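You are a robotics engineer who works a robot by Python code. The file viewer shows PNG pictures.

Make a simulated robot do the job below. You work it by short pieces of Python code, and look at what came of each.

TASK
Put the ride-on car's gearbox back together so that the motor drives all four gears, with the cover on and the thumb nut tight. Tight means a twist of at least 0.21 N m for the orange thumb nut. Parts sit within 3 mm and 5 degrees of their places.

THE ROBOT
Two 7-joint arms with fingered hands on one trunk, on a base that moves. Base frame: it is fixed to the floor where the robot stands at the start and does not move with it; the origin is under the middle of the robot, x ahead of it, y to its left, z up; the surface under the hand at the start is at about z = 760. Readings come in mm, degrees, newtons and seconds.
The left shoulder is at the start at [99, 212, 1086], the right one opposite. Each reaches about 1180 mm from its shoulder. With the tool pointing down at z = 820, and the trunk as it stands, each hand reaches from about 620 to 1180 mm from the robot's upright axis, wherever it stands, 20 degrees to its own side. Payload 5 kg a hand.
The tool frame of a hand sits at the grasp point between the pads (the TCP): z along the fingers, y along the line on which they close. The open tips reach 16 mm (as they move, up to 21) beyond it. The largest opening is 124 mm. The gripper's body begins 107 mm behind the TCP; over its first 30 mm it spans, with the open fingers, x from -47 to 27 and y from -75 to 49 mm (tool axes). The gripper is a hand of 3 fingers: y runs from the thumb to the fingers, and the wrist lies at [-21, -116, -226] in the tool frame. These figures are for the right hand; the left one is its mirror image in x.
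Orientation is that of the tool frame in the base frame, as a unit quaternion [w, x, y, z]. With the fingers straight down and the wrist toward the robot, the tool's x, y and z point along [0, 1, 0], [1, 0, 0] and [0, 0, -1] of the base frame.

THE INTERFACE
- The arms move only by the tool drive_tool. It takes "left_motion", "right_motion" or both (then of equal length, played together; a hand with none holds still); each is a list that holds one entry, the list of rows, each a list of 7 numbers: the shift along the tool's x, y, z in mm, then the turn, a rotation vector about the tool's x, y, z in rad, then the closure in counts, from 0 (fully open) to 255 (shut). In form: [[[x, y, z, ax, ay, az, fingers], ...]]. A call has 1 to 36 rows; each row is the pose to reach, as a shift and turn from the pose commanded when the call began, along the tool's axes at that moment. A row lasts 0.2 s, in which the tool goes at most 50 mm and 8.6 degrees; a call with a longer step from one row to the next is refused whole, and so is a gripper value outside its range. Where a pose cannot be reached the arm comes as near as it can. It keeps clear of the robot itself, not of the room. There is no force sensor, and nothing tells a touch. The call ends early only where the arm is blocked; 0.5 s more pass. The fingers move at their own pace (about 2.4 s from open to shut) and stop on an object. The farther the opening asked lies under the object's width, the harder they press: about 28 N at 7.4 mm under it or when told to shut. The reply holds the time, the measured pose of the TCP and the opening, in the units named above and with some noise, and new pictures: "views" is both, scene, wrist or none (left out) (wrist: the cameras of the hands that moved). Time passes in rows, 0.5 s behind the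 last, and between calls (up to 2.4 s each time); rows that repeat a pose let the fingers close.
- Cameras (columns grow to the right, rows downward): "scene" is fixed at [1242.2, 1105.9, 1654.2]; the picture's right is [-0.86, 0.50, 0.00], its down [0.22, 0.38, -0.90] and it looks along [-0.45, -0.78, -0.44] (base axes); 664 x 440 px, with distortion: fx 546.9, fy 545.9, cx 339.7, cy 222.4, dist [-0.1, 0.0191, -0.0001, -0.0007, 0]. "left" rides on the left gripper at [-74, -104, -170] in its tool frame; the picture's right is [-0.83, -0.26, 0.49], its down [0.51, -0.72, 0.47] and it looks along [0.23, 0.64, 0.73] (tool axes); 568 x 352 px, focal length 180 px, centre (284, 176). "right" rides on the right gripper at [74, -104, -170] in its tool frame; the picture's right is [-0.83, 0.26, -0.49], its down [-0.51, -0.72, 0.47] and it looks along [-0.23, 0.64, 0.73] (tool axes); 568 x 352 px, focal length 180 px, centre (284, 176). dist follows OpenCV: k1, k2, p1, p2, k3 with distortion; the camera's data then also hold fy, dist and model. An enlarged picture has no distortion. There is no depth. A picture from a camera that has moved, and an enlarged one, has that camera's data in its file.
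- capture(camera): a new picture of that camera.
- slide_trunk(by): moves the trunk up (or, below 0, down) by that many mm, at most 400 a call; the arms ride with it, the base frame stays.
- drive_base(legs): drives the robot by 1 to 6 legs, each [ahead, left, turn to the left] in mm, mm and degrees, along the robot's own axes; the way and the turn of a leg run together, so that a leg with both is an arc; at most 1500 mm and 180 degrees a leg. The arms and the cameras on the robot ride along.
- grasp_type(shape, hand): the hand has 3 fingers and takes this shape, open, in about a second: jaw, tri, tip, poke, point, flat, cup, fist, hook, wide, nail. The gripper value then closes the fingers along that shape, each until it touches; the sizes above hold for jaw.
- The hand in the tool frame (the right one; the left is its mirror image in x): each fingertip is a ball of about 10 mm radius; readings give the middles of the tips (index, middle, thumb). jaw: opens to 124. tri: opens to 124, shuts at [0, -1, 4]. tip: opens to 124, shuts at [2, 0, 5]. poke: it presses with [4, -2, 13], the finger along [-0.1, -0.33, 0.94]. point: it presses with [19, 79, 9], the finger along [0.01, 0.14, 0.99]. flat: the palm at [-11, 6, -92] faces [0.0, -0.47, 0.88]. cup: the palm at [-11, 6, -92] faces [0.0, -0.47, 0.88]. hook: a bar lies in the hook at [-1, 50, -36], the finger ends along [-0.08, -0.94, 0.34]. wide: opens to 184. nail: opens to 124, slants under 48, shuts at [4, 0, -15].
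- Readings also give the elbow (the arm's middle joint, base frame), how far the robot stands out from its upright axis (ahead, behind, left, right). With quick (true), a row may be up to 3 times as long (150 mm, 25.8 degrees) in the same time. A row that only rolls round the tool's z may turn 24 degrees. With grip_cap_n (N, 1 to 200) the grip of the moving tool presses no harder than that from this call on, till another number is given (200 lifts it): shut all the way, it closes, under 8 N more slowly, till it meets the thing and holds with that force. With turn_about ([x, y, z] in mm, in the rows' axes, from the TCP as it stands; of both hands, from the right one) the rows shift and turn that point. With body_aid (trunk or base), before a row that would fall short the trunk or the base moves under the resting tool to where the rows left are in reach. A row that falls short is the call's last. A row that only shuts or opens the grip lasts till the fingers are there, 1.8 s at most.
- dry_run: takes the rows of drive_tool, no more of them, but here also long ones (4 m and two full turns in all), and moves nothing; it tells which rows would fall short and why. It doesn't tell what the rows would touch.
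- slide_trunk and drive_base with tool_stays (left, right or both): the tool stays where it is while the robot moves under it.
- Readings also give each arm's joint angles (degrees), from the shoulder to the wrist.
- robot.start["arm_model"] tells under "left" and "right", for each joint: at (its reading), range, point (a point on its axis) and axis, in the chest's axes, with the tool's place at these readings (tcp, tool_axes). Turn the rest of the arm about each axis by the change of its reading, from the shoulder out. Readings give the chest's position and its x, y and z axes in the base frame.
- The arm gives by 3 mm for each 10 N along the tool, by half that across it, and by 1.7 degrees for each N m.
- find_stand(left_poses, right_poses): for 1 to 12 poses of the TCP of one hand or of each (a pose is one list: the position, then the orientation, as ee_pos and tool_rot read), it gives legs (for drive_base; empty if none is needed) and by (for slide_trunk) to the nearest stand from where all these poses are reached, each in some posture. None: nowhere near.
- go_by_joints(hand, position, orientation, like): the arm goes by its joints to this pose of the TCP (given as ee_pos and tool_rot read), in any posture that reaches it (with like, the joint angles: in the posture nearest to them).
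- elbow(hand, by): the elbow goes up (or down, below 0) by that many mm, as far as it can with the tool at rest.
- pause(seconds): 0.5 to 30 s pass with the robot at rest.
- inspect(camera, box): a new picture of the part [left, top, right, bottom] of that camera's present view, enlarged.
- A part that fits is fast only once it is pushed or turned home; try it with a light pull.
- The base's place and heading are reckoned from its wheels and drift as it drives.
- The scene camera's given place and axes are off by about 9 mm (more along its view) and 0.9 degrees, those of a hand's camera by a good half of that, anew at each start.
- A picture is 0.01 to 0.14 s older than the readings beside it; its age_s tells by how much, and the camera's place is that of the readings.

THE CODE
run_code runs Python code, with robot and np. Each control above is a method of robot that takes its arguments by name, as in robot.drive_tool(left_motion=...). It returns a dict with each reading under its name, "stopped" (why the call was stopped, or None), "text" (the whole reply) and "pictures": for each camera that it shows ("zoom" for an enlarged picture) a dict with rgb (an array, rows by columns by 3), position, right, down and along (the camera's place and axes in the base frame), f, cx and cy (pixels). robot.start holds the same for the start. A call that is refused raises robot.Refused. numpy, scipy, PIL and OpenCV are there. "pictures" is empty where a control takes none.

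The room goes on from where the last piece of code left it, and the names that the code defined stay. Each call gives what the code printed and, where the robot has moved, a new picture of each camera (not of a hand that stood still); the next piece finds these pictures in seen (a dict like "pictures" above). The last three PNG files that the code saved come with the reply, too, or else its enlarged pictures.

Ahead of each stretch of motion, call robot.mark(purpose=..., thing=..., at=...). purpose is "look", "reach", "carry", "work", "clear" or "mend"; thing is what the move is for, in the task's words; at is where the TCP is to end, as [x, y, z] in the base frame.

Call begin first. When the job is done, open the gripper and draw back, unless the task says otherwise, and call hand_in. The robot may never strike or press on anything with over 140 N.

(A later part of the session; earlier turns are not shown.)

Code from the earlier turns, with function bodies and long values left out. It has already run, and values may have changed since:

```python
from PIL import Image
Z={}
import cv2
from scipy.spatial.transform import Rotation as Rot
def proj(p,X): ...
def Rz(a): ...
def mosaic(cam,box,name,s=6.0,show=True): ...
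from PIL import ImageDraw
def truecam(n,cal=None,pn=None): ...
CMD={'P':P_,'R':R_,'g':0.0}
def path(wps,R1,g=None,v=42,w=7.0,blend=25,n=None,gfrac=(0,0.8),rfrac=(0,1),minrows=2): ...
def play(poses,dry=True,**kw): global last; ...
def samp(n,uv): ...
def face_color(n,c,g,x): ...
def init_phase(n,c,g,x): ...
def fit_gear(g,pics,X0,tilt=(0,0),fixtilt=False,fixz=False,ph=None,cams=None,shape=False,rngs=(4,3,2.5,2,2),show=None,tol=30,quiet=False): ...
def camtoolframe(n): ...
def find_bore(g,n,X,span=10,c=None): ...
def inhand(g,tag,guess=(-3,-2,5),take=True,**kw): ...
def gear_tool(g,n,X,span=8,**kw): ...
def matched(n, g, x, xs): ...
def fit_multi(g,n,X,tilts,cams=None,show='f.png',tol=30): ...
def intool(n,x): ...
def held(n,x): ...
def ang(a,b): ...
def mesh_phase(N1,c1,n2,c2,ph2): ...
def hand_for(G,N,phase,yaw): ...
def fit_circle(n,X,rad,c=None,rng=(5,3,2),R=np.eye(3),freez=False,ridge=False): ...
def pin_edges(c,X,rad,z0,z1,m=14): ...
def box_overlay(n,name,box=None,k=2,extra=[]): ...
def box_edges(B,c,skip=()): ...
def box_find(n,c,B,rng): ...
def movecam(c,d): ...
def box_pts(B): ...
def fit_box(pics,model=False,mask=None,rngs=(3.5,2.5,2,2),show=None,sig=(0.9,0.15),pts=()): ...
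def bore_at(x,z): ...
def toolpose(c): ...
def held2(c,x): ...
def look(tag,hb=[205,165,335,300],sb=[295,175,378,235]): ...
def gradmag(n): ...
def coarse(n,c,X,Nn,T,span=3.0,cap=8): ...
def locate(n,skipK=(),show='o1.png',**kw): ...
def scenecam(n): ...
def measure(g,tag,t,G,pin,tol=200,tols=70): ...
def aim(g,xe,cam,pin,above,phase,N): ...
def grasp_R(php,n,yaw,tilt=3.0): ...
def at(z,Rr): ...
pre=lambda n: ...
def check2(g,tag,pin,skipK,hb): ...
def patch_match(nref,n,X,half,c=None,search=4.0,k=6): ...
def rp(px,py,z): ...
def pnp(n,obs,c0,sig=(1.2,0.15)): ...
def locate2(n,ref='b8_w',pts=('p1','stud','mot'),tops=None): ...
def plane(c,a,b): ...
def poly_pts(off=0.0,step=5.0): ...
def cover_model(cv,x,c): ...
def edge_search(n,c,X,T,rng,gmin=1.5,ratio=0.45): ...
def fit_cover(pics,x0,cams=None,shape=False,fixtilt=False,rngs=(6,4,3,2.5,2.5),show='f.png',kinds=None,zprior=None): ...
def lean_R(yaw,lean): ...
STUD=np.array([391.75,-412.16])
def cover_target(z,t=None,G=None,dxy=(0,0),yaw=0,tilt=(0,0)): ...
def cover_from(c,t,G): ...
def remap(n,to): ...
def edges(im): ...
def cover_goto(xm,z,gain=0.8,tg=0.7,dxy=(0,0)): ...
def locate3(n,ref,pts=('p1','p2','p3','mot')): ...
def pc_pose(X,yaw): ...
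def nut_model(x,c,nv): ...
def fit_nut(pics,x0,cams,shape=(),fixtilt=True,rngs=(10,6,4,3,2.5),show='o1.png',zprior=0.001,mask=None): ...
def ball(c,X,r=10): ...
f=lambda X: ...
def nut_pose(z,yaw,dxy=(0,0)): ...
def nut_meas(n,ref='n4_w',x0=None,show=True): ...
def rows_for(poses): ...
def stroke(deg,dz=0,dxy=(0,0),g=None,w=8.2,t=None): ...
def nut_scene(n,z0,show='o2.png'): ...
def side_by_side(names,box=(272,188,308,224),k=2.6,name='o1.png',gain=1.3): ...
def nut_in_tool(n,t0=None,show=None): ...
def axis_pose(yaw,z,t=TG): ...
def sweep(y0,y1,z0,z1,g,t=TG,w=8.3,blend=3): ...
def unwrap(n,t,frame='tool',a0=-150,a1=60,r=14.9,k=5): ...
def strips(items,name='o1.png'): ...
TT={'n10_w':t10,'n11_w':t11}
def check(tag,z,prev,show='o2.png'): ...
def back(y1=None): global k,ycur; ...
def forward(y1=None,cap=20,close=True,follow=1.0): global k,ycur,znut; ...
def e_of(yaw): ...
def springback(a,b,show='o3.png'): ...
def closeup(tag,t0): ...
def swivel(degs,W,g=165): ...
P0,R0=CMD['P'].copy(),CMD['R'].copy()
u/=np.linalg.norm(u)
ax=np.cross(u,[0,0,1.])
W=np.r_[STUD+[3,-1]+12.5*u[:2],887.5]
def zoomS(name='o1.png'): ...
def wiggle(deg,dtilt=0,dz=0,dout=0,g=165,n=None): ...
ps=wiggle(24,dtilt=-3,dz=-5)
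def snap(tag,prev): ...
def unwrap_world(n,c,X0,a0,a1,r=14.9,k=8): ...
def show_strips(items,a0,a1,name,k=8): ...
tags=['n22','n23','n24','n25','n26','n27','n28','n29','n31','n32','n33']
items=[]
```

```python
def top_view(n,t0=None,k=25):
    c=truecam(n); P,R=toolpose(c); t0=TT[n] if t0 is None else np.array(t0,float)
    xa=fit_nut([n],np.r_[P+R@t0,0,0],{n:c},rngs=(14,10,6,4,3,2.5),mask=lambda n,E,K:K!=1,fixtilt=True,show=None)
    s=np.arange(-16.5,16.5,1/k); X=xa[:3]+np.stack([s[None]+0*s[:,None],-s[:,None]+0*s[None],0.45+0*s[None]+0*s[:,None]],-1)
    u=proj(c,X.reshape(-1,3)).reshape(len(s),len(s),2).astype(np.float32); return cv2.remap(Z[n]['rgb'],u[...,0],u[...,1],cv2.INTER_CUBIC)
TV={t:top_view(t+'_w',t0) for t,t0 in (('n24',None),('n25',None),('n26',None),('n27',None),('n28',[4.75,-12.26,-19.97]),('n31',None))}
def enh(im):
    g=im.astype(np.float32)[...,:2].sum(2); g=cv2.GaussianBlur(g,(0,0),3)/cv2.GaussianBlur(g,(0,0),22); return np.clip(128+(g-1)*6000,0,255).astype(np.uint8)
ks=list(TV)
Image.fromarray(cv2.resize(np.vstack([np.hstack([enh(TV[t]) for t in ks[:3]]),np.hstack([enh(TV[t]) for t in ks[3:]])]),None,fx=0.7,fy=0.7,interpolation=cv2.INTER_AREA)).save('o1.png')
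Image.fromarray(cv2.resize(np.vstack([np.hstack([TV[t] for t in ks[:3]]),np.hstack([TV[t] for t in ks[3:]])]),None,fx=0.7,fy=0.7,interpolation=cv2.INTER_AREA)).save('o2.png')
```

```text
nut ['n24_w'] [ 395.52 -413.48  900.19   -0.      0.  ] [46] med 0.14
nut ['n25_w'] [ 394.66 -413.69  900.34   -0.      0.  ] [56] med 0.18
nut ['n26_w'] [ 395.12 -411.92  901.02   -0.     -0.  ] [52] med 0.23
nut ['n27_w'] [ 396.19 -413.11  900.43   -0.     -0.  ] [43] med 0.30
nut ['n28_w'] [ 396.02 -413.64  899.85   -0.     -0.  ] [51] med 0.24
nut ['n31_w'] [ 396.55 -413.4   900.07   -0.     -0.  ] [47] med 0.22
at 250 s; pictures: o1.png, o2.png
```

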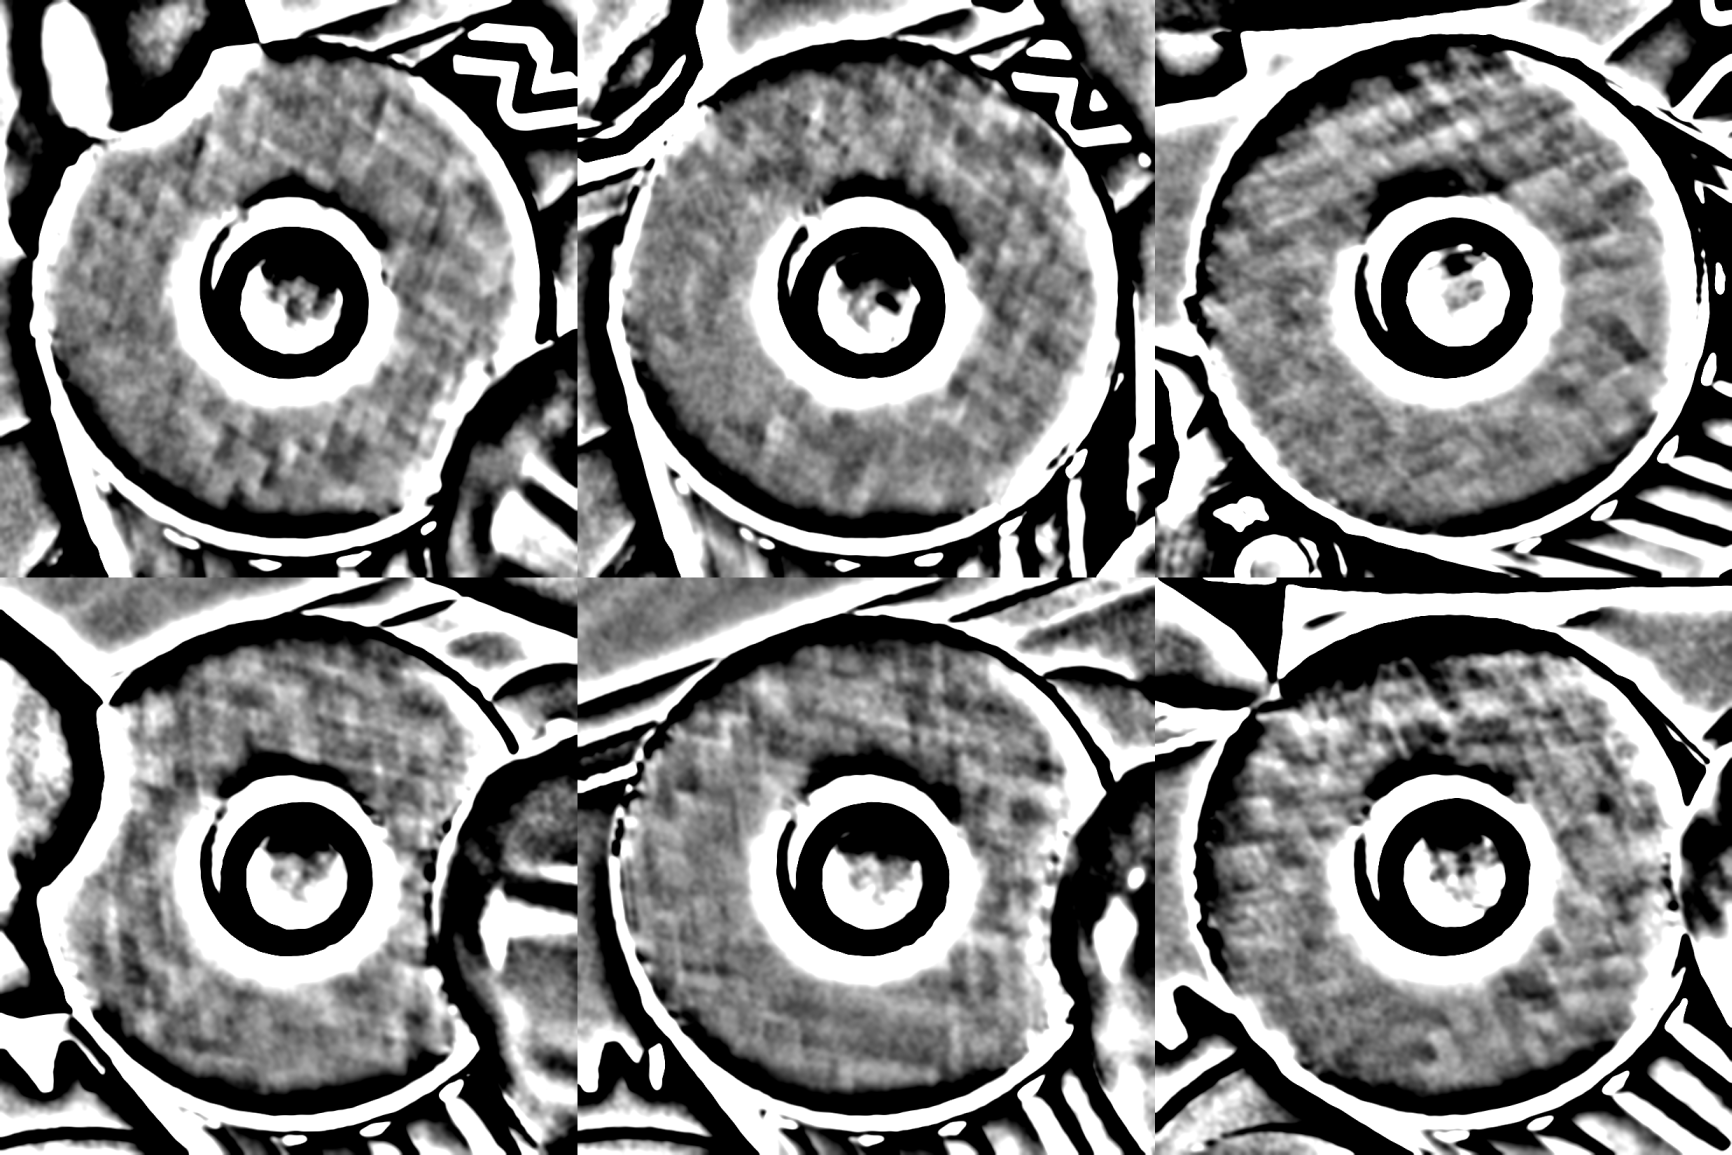

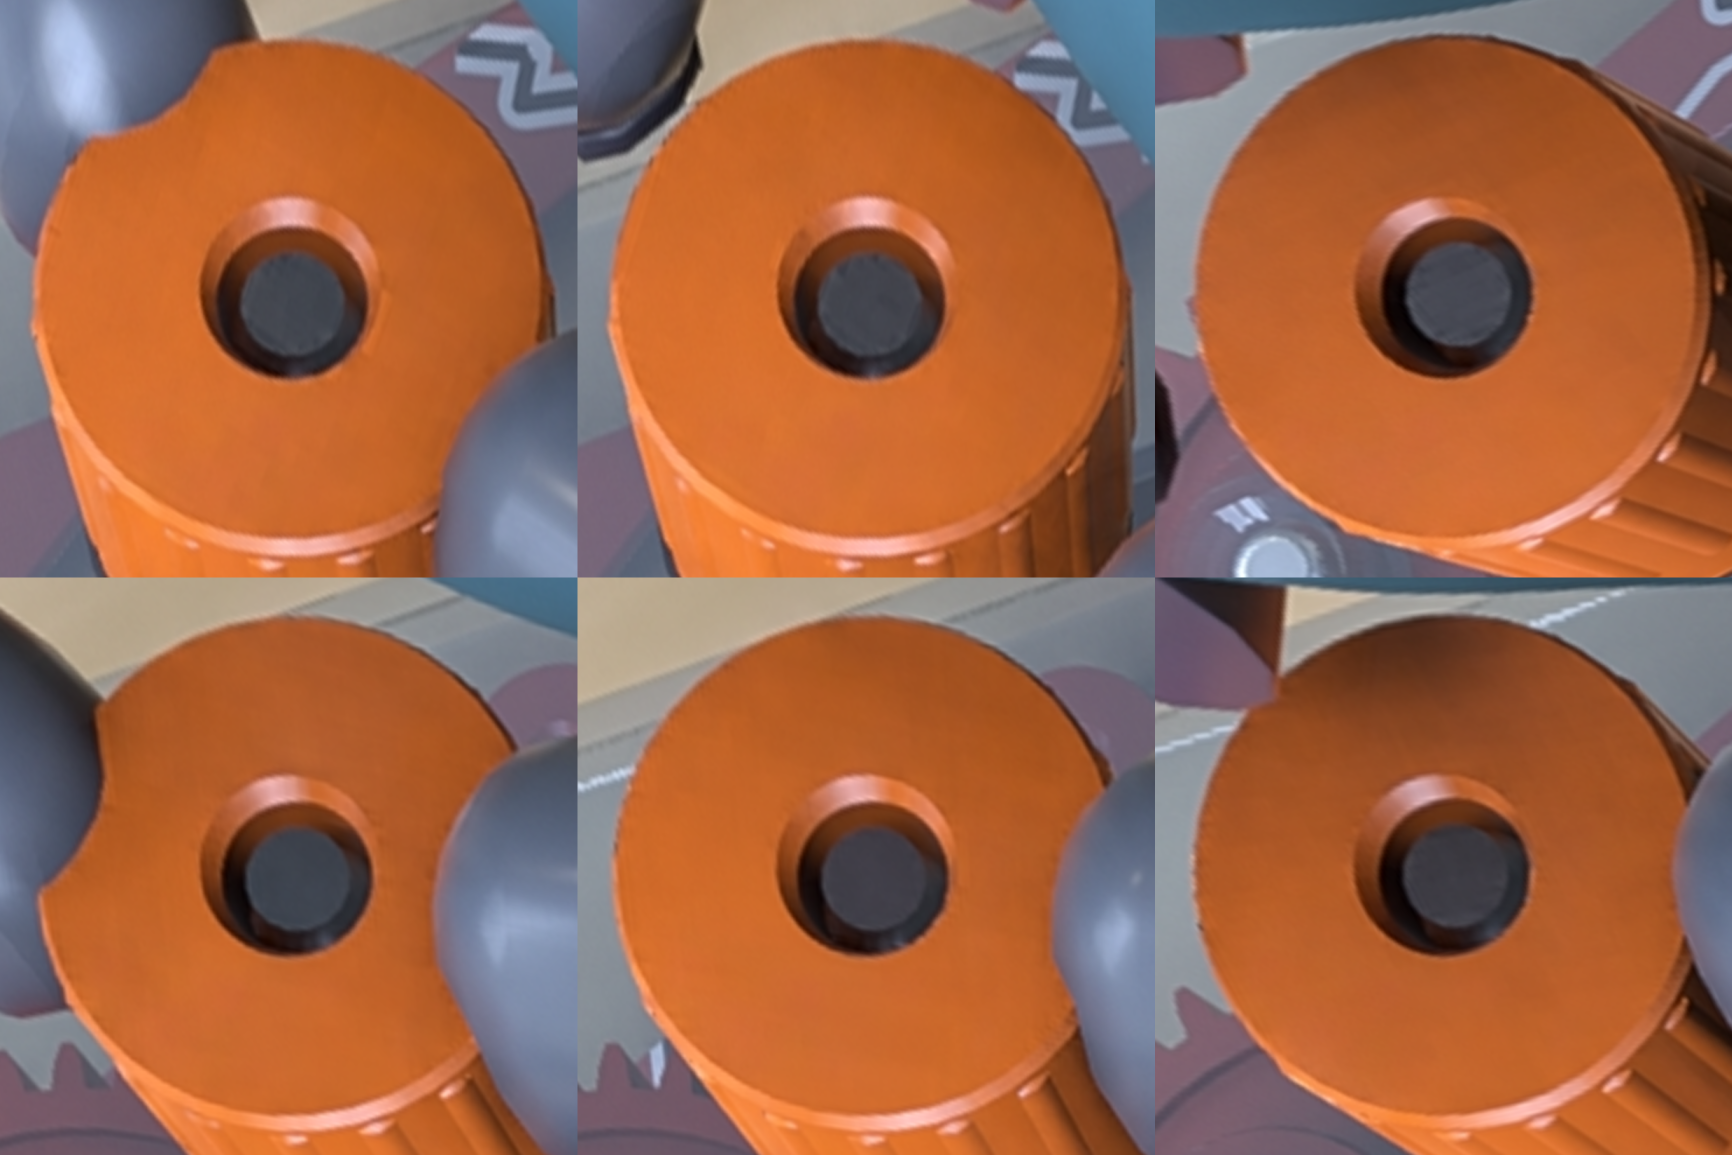

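```python
def edge_r(im,r0,r1,k=25):
    th=np.arange(0,360,0.5); rr=np.arange(r0,r1,0.02); c=16.5*k
    mx=(c+k*rr[None]*np.cos(np.radians(th))[:,None]).astype(np.float32); my=(c-k*rr[None]*np.sin(np.radians(th))[:,None]).astype(np.float32)
    p=cv2.remap(im.astype(np.float32),mx,my,cv2.INTER_CUBIC); g=np.linalg.norm(np.gradient(cv2.GaussianBlur(p,(0,0),sigmaX=3,sigmaY=0.8),axis=1),axis=2)
    i=g.argmax(1); j=np.arange(len(i)); w=np.clip(g-0.6*g[j,i][:,None],0,None)*(np.abs(rr[None]-rr[i][:,None])<0.3)
    return th,(w*rr).sum(1)/w.sum(1),g[j,i]
from scipy.ndimage import gaussian_filter1d as gf
for nm,(r0,r1) in (('bore',(3.9,5.6)),('rim',(13.6,15.4))):
    for t in TV:
        th,r_,g=edge_r(TV[t],r0,r1); d=r_-gf(r_,14,mode='wrap'); ok=(np.abs(d)<0.09)&(g>0.5*np.median(g)); w=ok*np.minimum(g,np.percentile(g,70))
        F={N:np.sum(w*d*np.exp(-1j*N*np.radians(th)))/w.sum()*2 for N in range(14,73)}; top=sorted(F,key=lambda N:-abs(F[N]))[:5]
        print(nm,t,[(N,round(abs(F[N])*1000),round(float(np.degrees(-np.angle(F[N]))/N%(360/N)),1)) for N in top])
```

```text
bore n24 [(17, 8, 15.9), (30, 7, 6.5), (20, 7, 5.9), (25, 6, 2.1), (23, 5, 11.0)]
bore n25 [(22, 7, 6.0), (19, 6, 16.1), (16, 6, 7.1), (42, 5, 5.6), (20, 4, 14.3)]
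bore n26 [(25, 6, 12.7), (29, 6, 2.3), (36, 5, 5.1), (40, 5, 4.7), (20, 5, 9.6)]
bore n27 [(21, 4, 5.8), (37, 4, 1.5), (40, 4, 6.6), (34, 4, 7.4), (42, 4, 1.8)]
bore n28 [(20, 8, 6.5), (34, 7, 4.7), (25, 6, 14.2), (29, 6, 10.2), (19, 6, 8.8)]
bore n31 [(30, 6, 8.6), (25, 6, 1.3), (34, 5, 9.1), (42, 5, 1.0), (36, 4, 3.9)]
rim n24 [(28, 17, 10.4), (41, 16, 2.5), (18, 16, 8.0), (16, 14, 5.5), (17, 13, 17.8)]
rim n25 [(21, 14, 4.2), (19, 10, 17.2), (48, 10, 5.0), (24, 8, 7.5), (16, 8, 15.6)]
rim n26 [(21, 13, 8.3), (20, 11, 8.9), (14, 10, 0.4), (27, 10, 7.9), (15, 10, 9.0)]
rim n27 [(17, 15, 2.9), (42, 14, 7.3), (28, 12, 4.0), (26, 12, 13.6), (40, 11, 5.3)]
rim n28 [(39, 15, 3.8), (40, 14, 5.9), (32, 13, 7.0), (18, 13, 17.3), (25, 12, 14.0)]
rim n31 [(16, 15, 14.5), (22, 12, 13.6), (15, 11, 22.0), (28, 11, 3.4), (37, 11, 9.0)]
at 250 s; pictures: none, as the robot has not moved
```

```python
t33=nut_in_tool('n33_w',np.array([-5,-2,-20.])); e33=np.r_[STUD,900.86]-(CMD['P']+CMD['R']@t33); print('e now',e33,'table',e_of(-160))
_e=e_of
def e_of(yaw): return 0.5*(e33+np.array([-3.9,-0.4,-0.3]))+(np.array([-3.0,0.9,-0.3])-0.5*(e33+np.array([-3.9,-0.4,-0.3])))*np.clip((-160-yaw)/60,0,1)
TG=np.array([4.6,-2.9,-17.6]); znut=900.86
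P,R=axis_pose(-160,znut,TG); print(P,CMD['P'])
ps=path([P],R,g=172,v=5,w=3.5)
robot.mark(purpose='mend',thing='orange thumb nut',at=[float(v) for v in P])
r=play(ps,dry=True); ycur=-160; k=34
mosaic('right',[230,160,330,260],'n34_w',show=False); TT['n34_w']=nut_in_tool('n34_w',TG,show='o2.png'); zoomS()
```

```text
nut ['n33_w'] [ 393.48 -411.08  899.88   -0.     -0.  ] [37] med 0.17
  in tool [ -7.84  -0.35 -19.44]
e now [-2.41 -1.08  0.45] table [-2.25  0.95 -0.45]
[ 389.74 -408.4   883.36] [ 398.54 -417.8   881.04]
dry: every row is in reach
right fingertips at the last pose, as now bent (base frame): [[362.0, -422.0, 898.0], [394.0, -394.0, 938.0], [423.0, -400.0, 896.0]]
t 251.1 stopped None P [ 390.2 -409.3  881.2] yaw -160.12 dP [ 0.46 -0.9  -2.16] dR [-0.15  0.1  -0.11] gap 40.9 tips [[2.6, 29.9, -15.6], [-11.9, -3.9, -56.3], [2.8, -30.5, -16.4]] q [136.8, 3.0, 102.4, 82.8, -143.8, -72.8, 87.3] elbow [420.4, 84.7, 1179.8] chest [-67.7, 354.4, 1107.0]
nut ['n34_w'] [ 395.99 -412.11  900.44   -0.     -0.  ] [52] med 0.22
  in tool [  4.43  -2.74 -18.22]
at 251 s; pictures: scene, right, o2.png, o1.png
```

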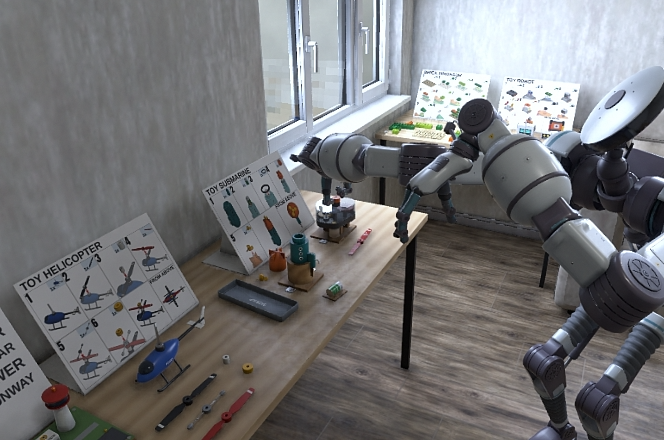

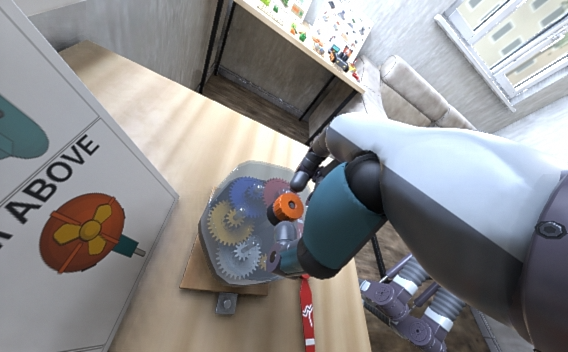

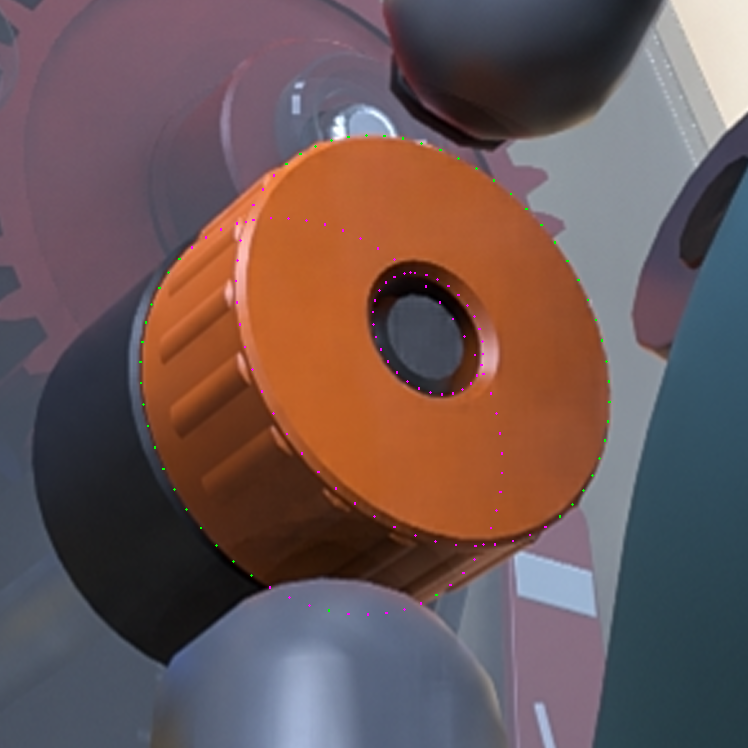

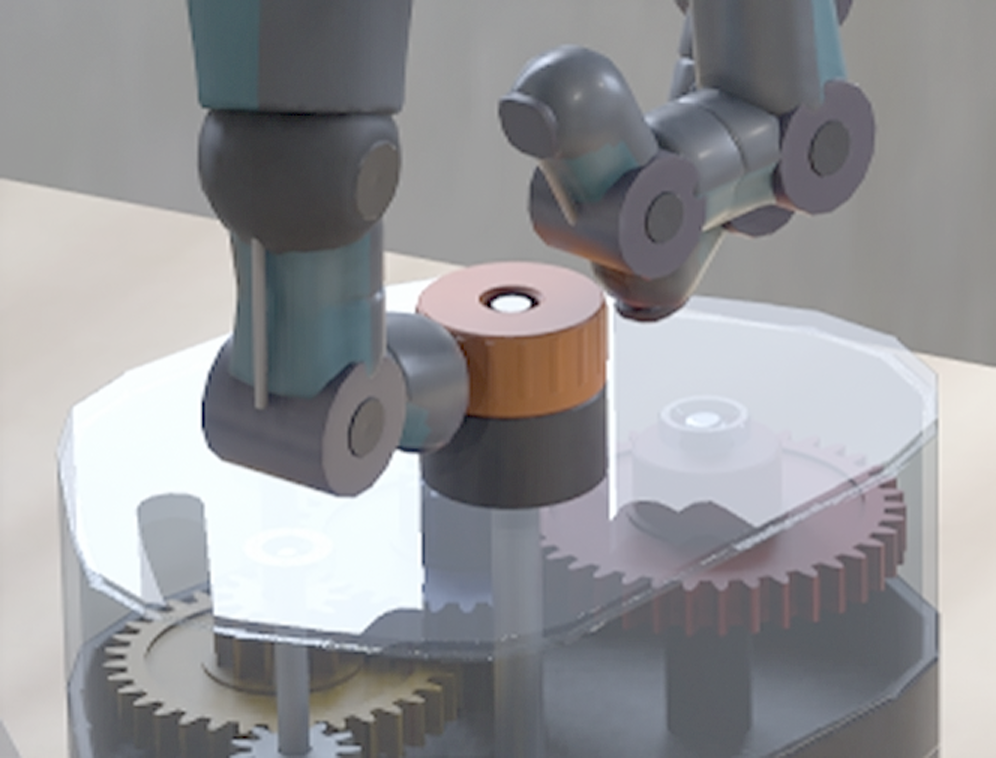

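```python
P0,R0=CMD['P'].copy(),CMD['R'].copy(); P1=P0+[0,0,1.3]
sv=dict(CMD); CMD.update(P=P1,g=255); tw=stroke(-24,t=np.array([4.5,-2.9,-17.]),w=6); CMD.update(sv)
ps=[(P1,R0,180),(P1,R0,255),(P1,R0,255)]+tw
robot.mark(purpose='work',thing='orange thumb nut',at=[float(v) for v in ps[-1][0]])
r=play(ps,dry=True,grip_cap_n=20); ycur=-184
mosaic('right',[0,0,568,352],'F35_w',s=3,show=False)
mosaic('right',[230,160,330,260],'n35_w',show=False); TT['n35_w']=nut_in_tool('n35_w',np.array([4.5,-2.9,-17.])); zoomS()
def world_strips(tags,name='o2.png',a0=-100,a1=40):
    items=[]
    for t in tags:
        n=t+'_w'; c=truecam(n); P,R=toolpose(c); items.append((t,unwrap_world(n,c,P+R@TT[n],a0,a1)))
    show_strips(items,a0,a1,name)
world_strips(['n34','n35'])
side_by_side(['n24_w','n35_w'],box=(258,172,318,240),k=2.1,name='o3.png')
```

```text
dry: every row is in reach
right fingertips at the last pose, as now bent (base frame): [[363.0, -407.0, 900.0], [400.0, -395.0, 940.0], [423.0, -412.0, 898.0]]
t 253.8 stopped None P [ 392.9 -405.6  884. ] yaw 176.19 dP [ 1.52  0.99 -0.66] dR [0.07 0.08 0.19] gap 21.6 tips [[4.9, 19.0, -14.5], [-13.2, -3.2, -71.4], [0.1, -23.1, -15.4]] q [135.5, 9.4, 101.6, 72.6, -142.0, -91.6, 106.8] elbow [409.8, 31.7, 1166.7] chest [-67.7, 354.2, 1107.4]
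nut ['n35_w'] [ 396.1  -413.27  900.29   -0.     -0.  ] [43] med 0.25
  in tool [  6.07  -3.57 -17.07]
at 254 s; pictures: scene, right, o1.png, o2.png, o3.png
```

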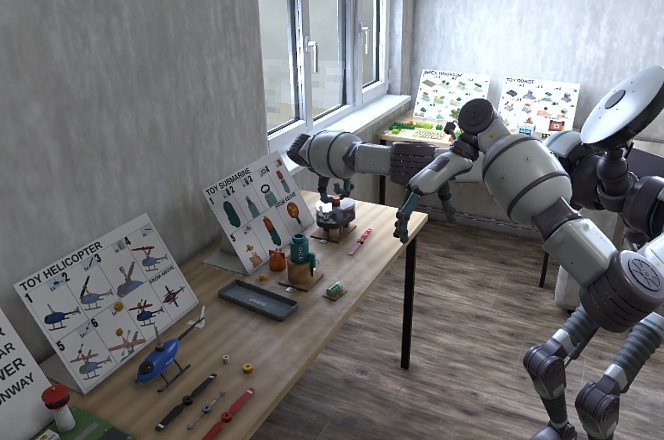

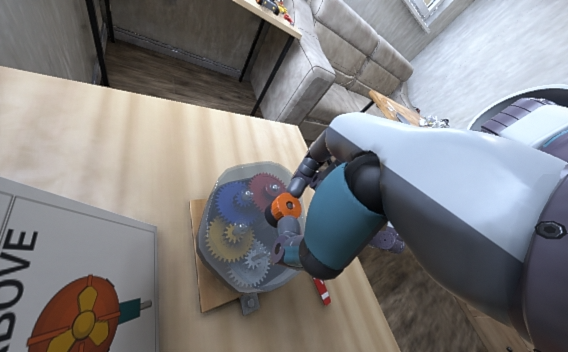

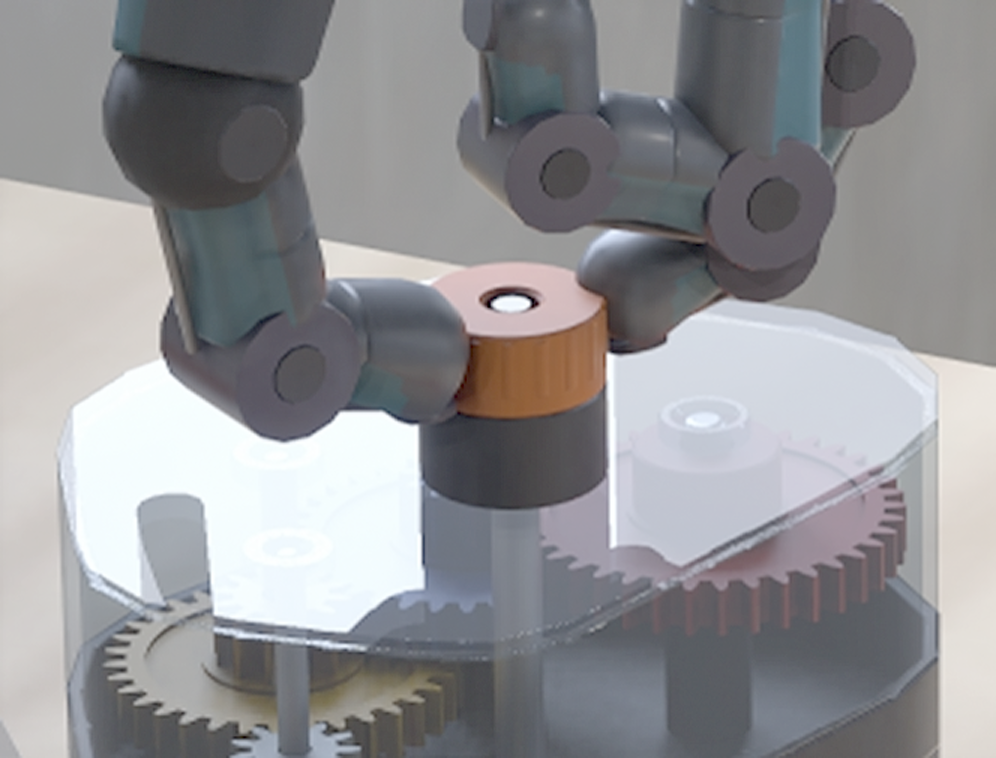

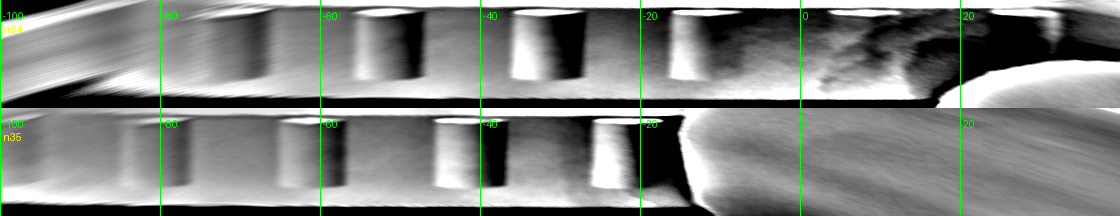

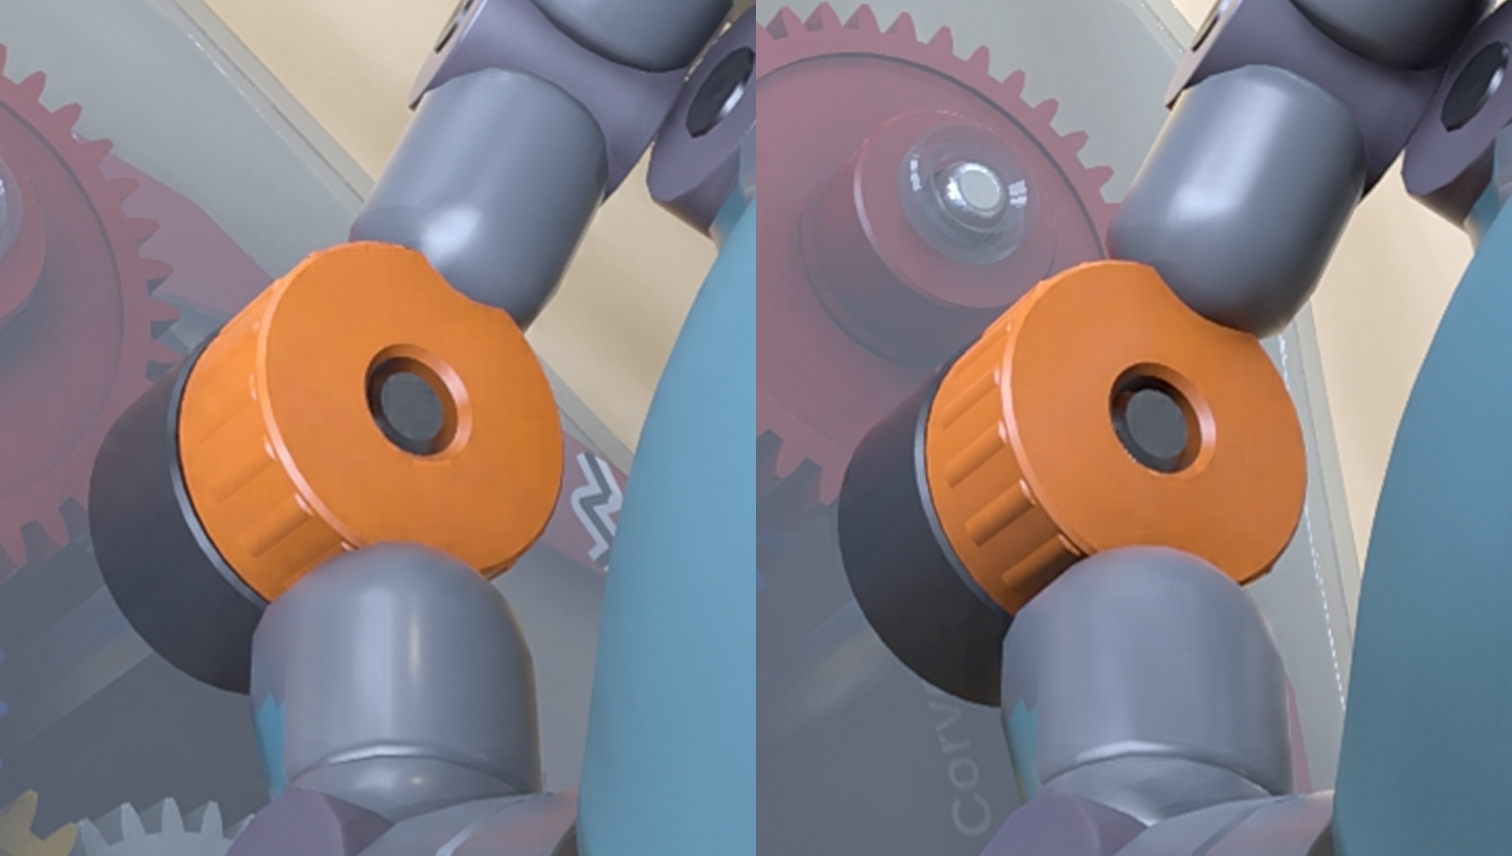

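```python
def twist(deg,tag,prev,cap=20,dxy=(0,0)):
    global ycur
    ps=stroke(deg,t=np.array([4.5,-2.9,-17.]),w=6,dxy=dxy)
    robot.mark(purpose='work',thing='orange thumb nut',at=[float(v) for v in ps[-1][0]])
    r=play(ps,dry=False,grip_cap_n=cap); ycur+=deg
    mosaic('right',[0,0,568,352],'F'+tag+'_w',s=3,show=False)
    mosaic('right',[230,160,330,260],tag+'_w',show=False); TT[tag+'_w']=nut_in_tool(tag+'_w',TT[prev[-1]+'_w']); zoomS()
    world_strips(prev+[tag],a0=-120,a1=20); side_by_side([prev[-1]+'_w',tag+'_w'],box=(258,172,318,240),k=2.1,name='o3.png')
twist(-16,'n36',['n34','n35'])
```

```text
t 254.8 stopped None P [ 392.9 -404.7  882.5] yaw 160.27 dP [ 0.08  1.12 -2.16] dR [-0.19 -0.    0.28] gap 21.1 tips [[4.9, 19.0, -14.5], [-13.2, -3.2, -71.4], [0.4, -22.9, -17.1]] q [134.5, 13.8, 101.0, 66.8, -137.5, -102.2, 119.9] elbow [401.3, -4.9, 1162.6] chest [-66.6, 355.2, 1107.5]
nut ['n36_w'] [ 395.44 -413.21  899.94   -0.     -0.  ] [46] med 0.25
  in tool [  6.78  -3.66 -17.07]
at 255 s; pictures: scene, right, o1.png, o2.png, o3.png
```

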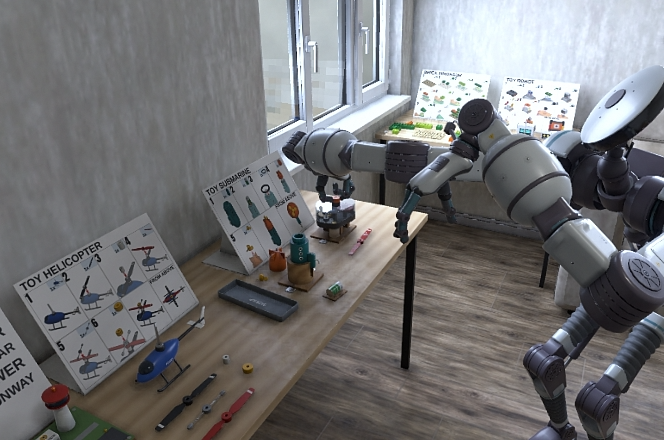

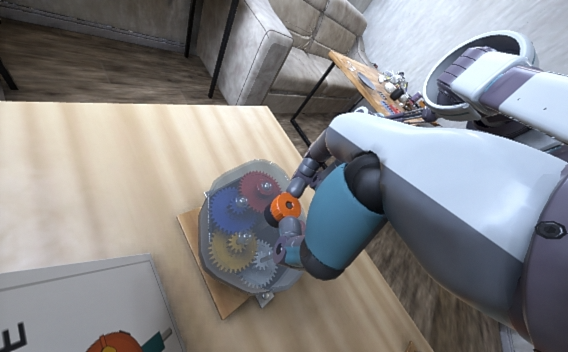

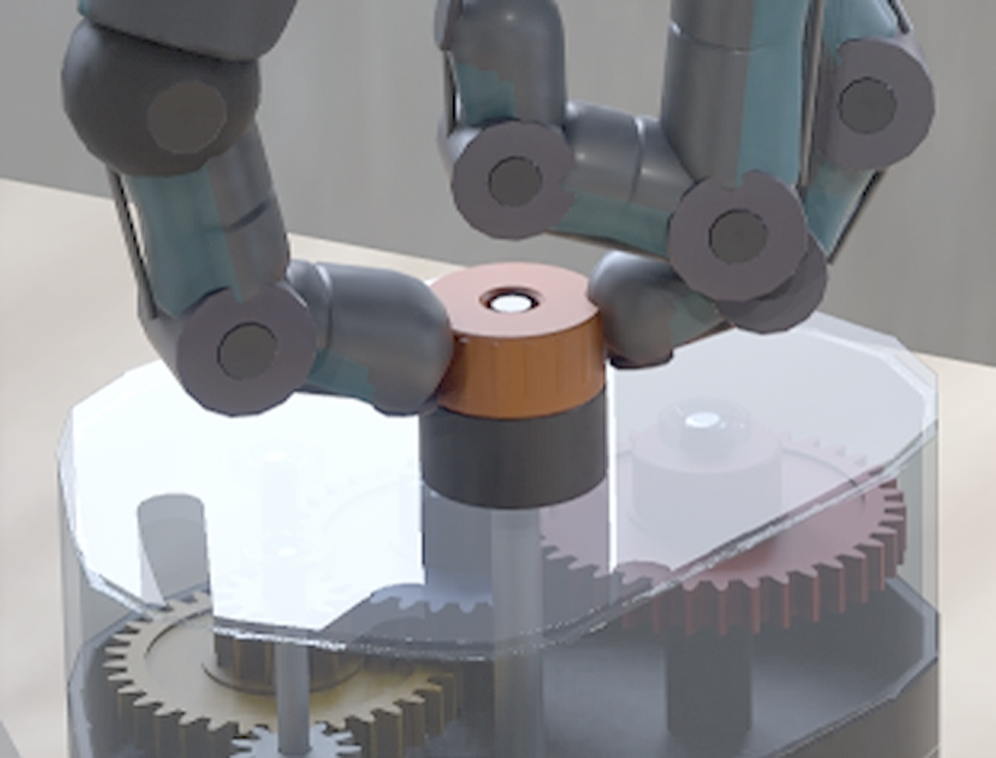

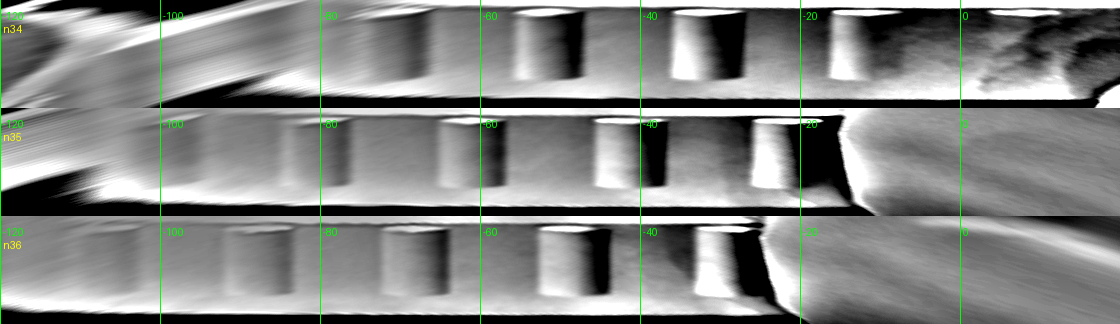

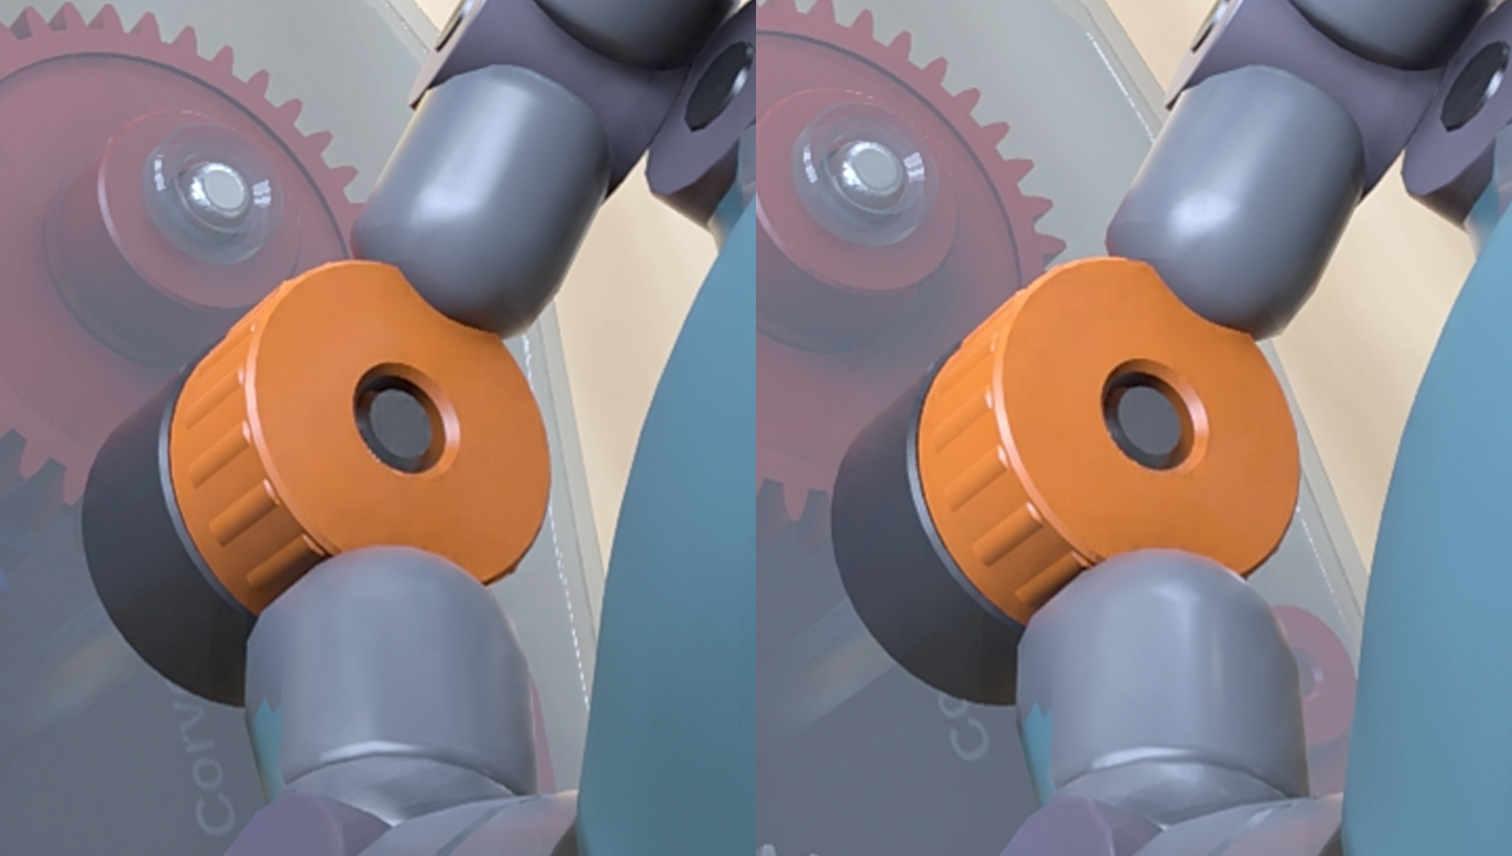

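```python
twist(-15,'n37',['n35','n36'])
```

```text
t 256.0 stopped None P [ 397.8 -402.8  883.2] yaw 145.43 dP [ 3.48  2.68 -1.46] dR [-0.21 -0.13  0.44] gap 20.1 tips [[4.9, 19.0, -14.5], [-13.2, -3.2, -71.4], [-0.9, -23.6, -15.8]] q [135.4, 17.8, 102.1, 62.5, -133.2, -109.9, 133.5] elbow [391.8, -36.2, 1159.3] chest [-67.4, 354.3, 1106.2]
nut ['n37_w'] [ 395.18 -413.88  901.58    0.     -0.  ] [48] med 0.16
  in tool [  9.59  -3.88 -16.84]
at 256 s; pictures: scene, right, o1.png, o2.png, o3.png
```

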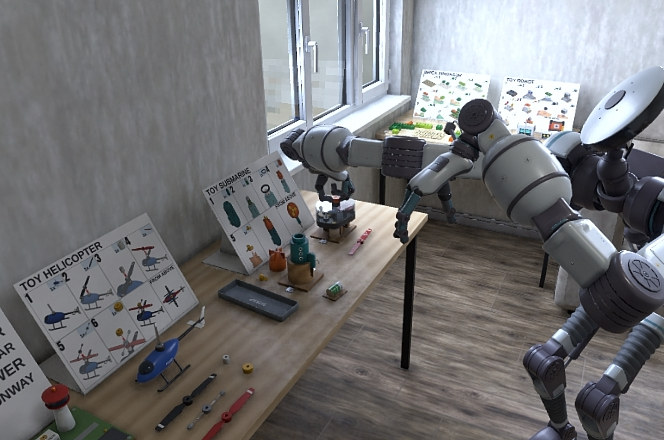

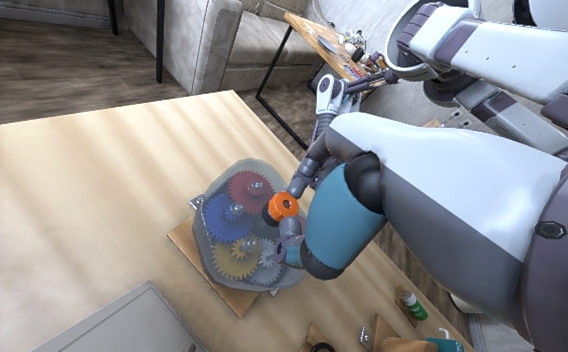

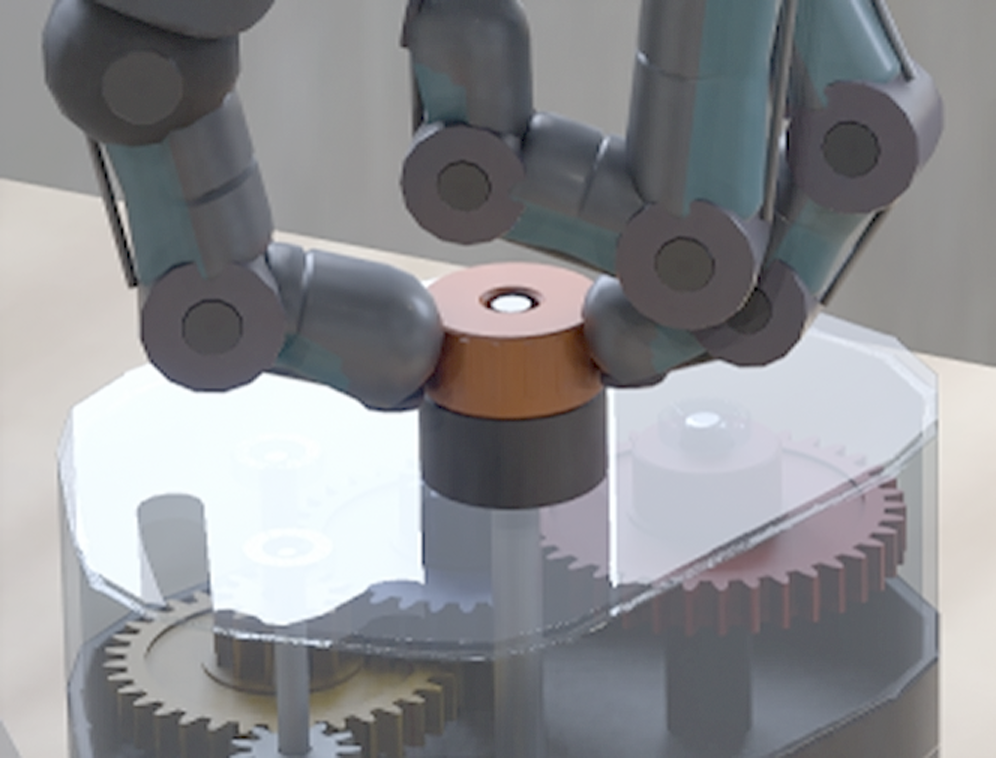

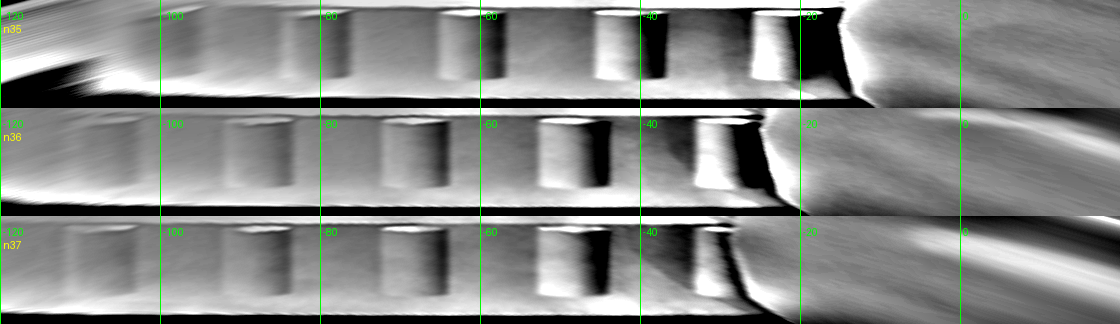

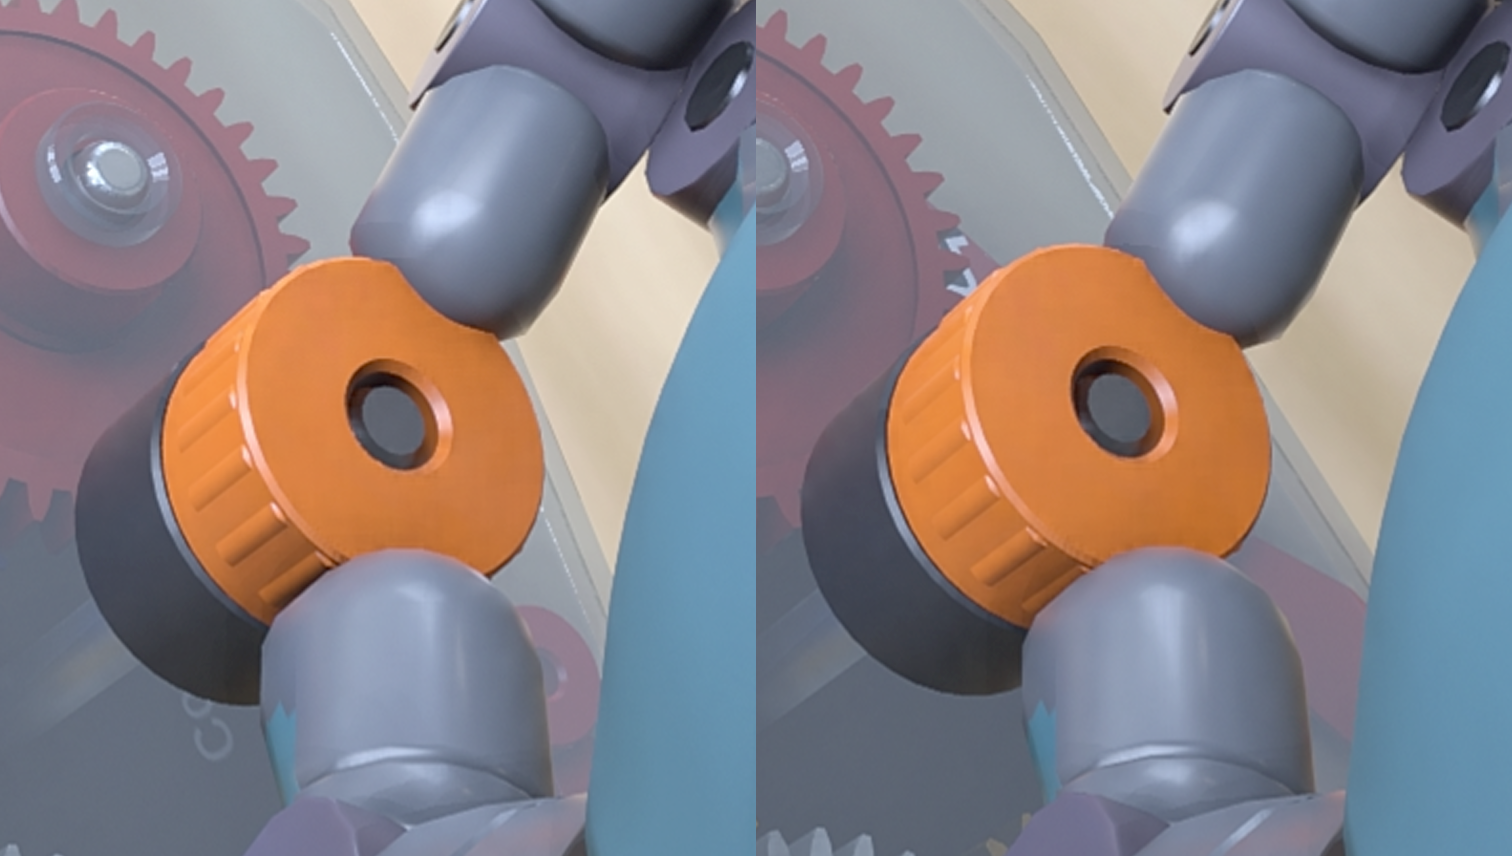

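```python
P0,R0=CMD['P'].copy(),CMD['R'].copy()
robot.mark(purpose='clear',thing='orange thumb nut',at=[float(P0[0]),float(P0[1]),930.0])
r=play([(P0,R0,172)],dry=False)
mosaic('right',[0,0,568,352],'Fn38_w',s=3,show=False)
mosaic('right',[230,160,330,260],'n38_w',show=False); TT['n38_w']=nut_in_tool('n38_w',np.array([5.5,-3,-17.])); zoomS()
world_strips(['n36','n37','n38'],a0=-120,a1=20)
rv=springback('Fn37_w','Fn38_w',show=None)
side_by_side(['n37_w','n38_w'],box=(258,172,318,240),k=2.1,name='o3.png')
```

```text
t 257.6 stopped None P [ 394.3 -406.   883.5] yaw 145.03 dP [-0.02 -0.52 -1.16] dR [-0.02 -0.02  0.03] gap 41.1 tips [[4.2, 31.8, -14.0], [-13.2, -5.0, -57.5], [3.2, -31.8, -16.2]] q [135.4, 18.2, 102.1, 62.2, -133.2, -110.2, 133.9] elbow [389.3, -39.8, 1158.7] chest [-67.6, 353.9, 1106.3]
nut ['n38_w'] [ 395.38 -413.26  900.54   -0.     -0.  ] [55] med 0.25
  in tool [  6.43  -4.22 -16.74]
442 points, med 0.35 turn [ 0.16  0.11 -0.48] shift at nut [-2.15 -2.09 -0.44] -> twist 0.28 N m
at 258 s; pictures: scene, right, o1.png, o2.png, o3.png
```

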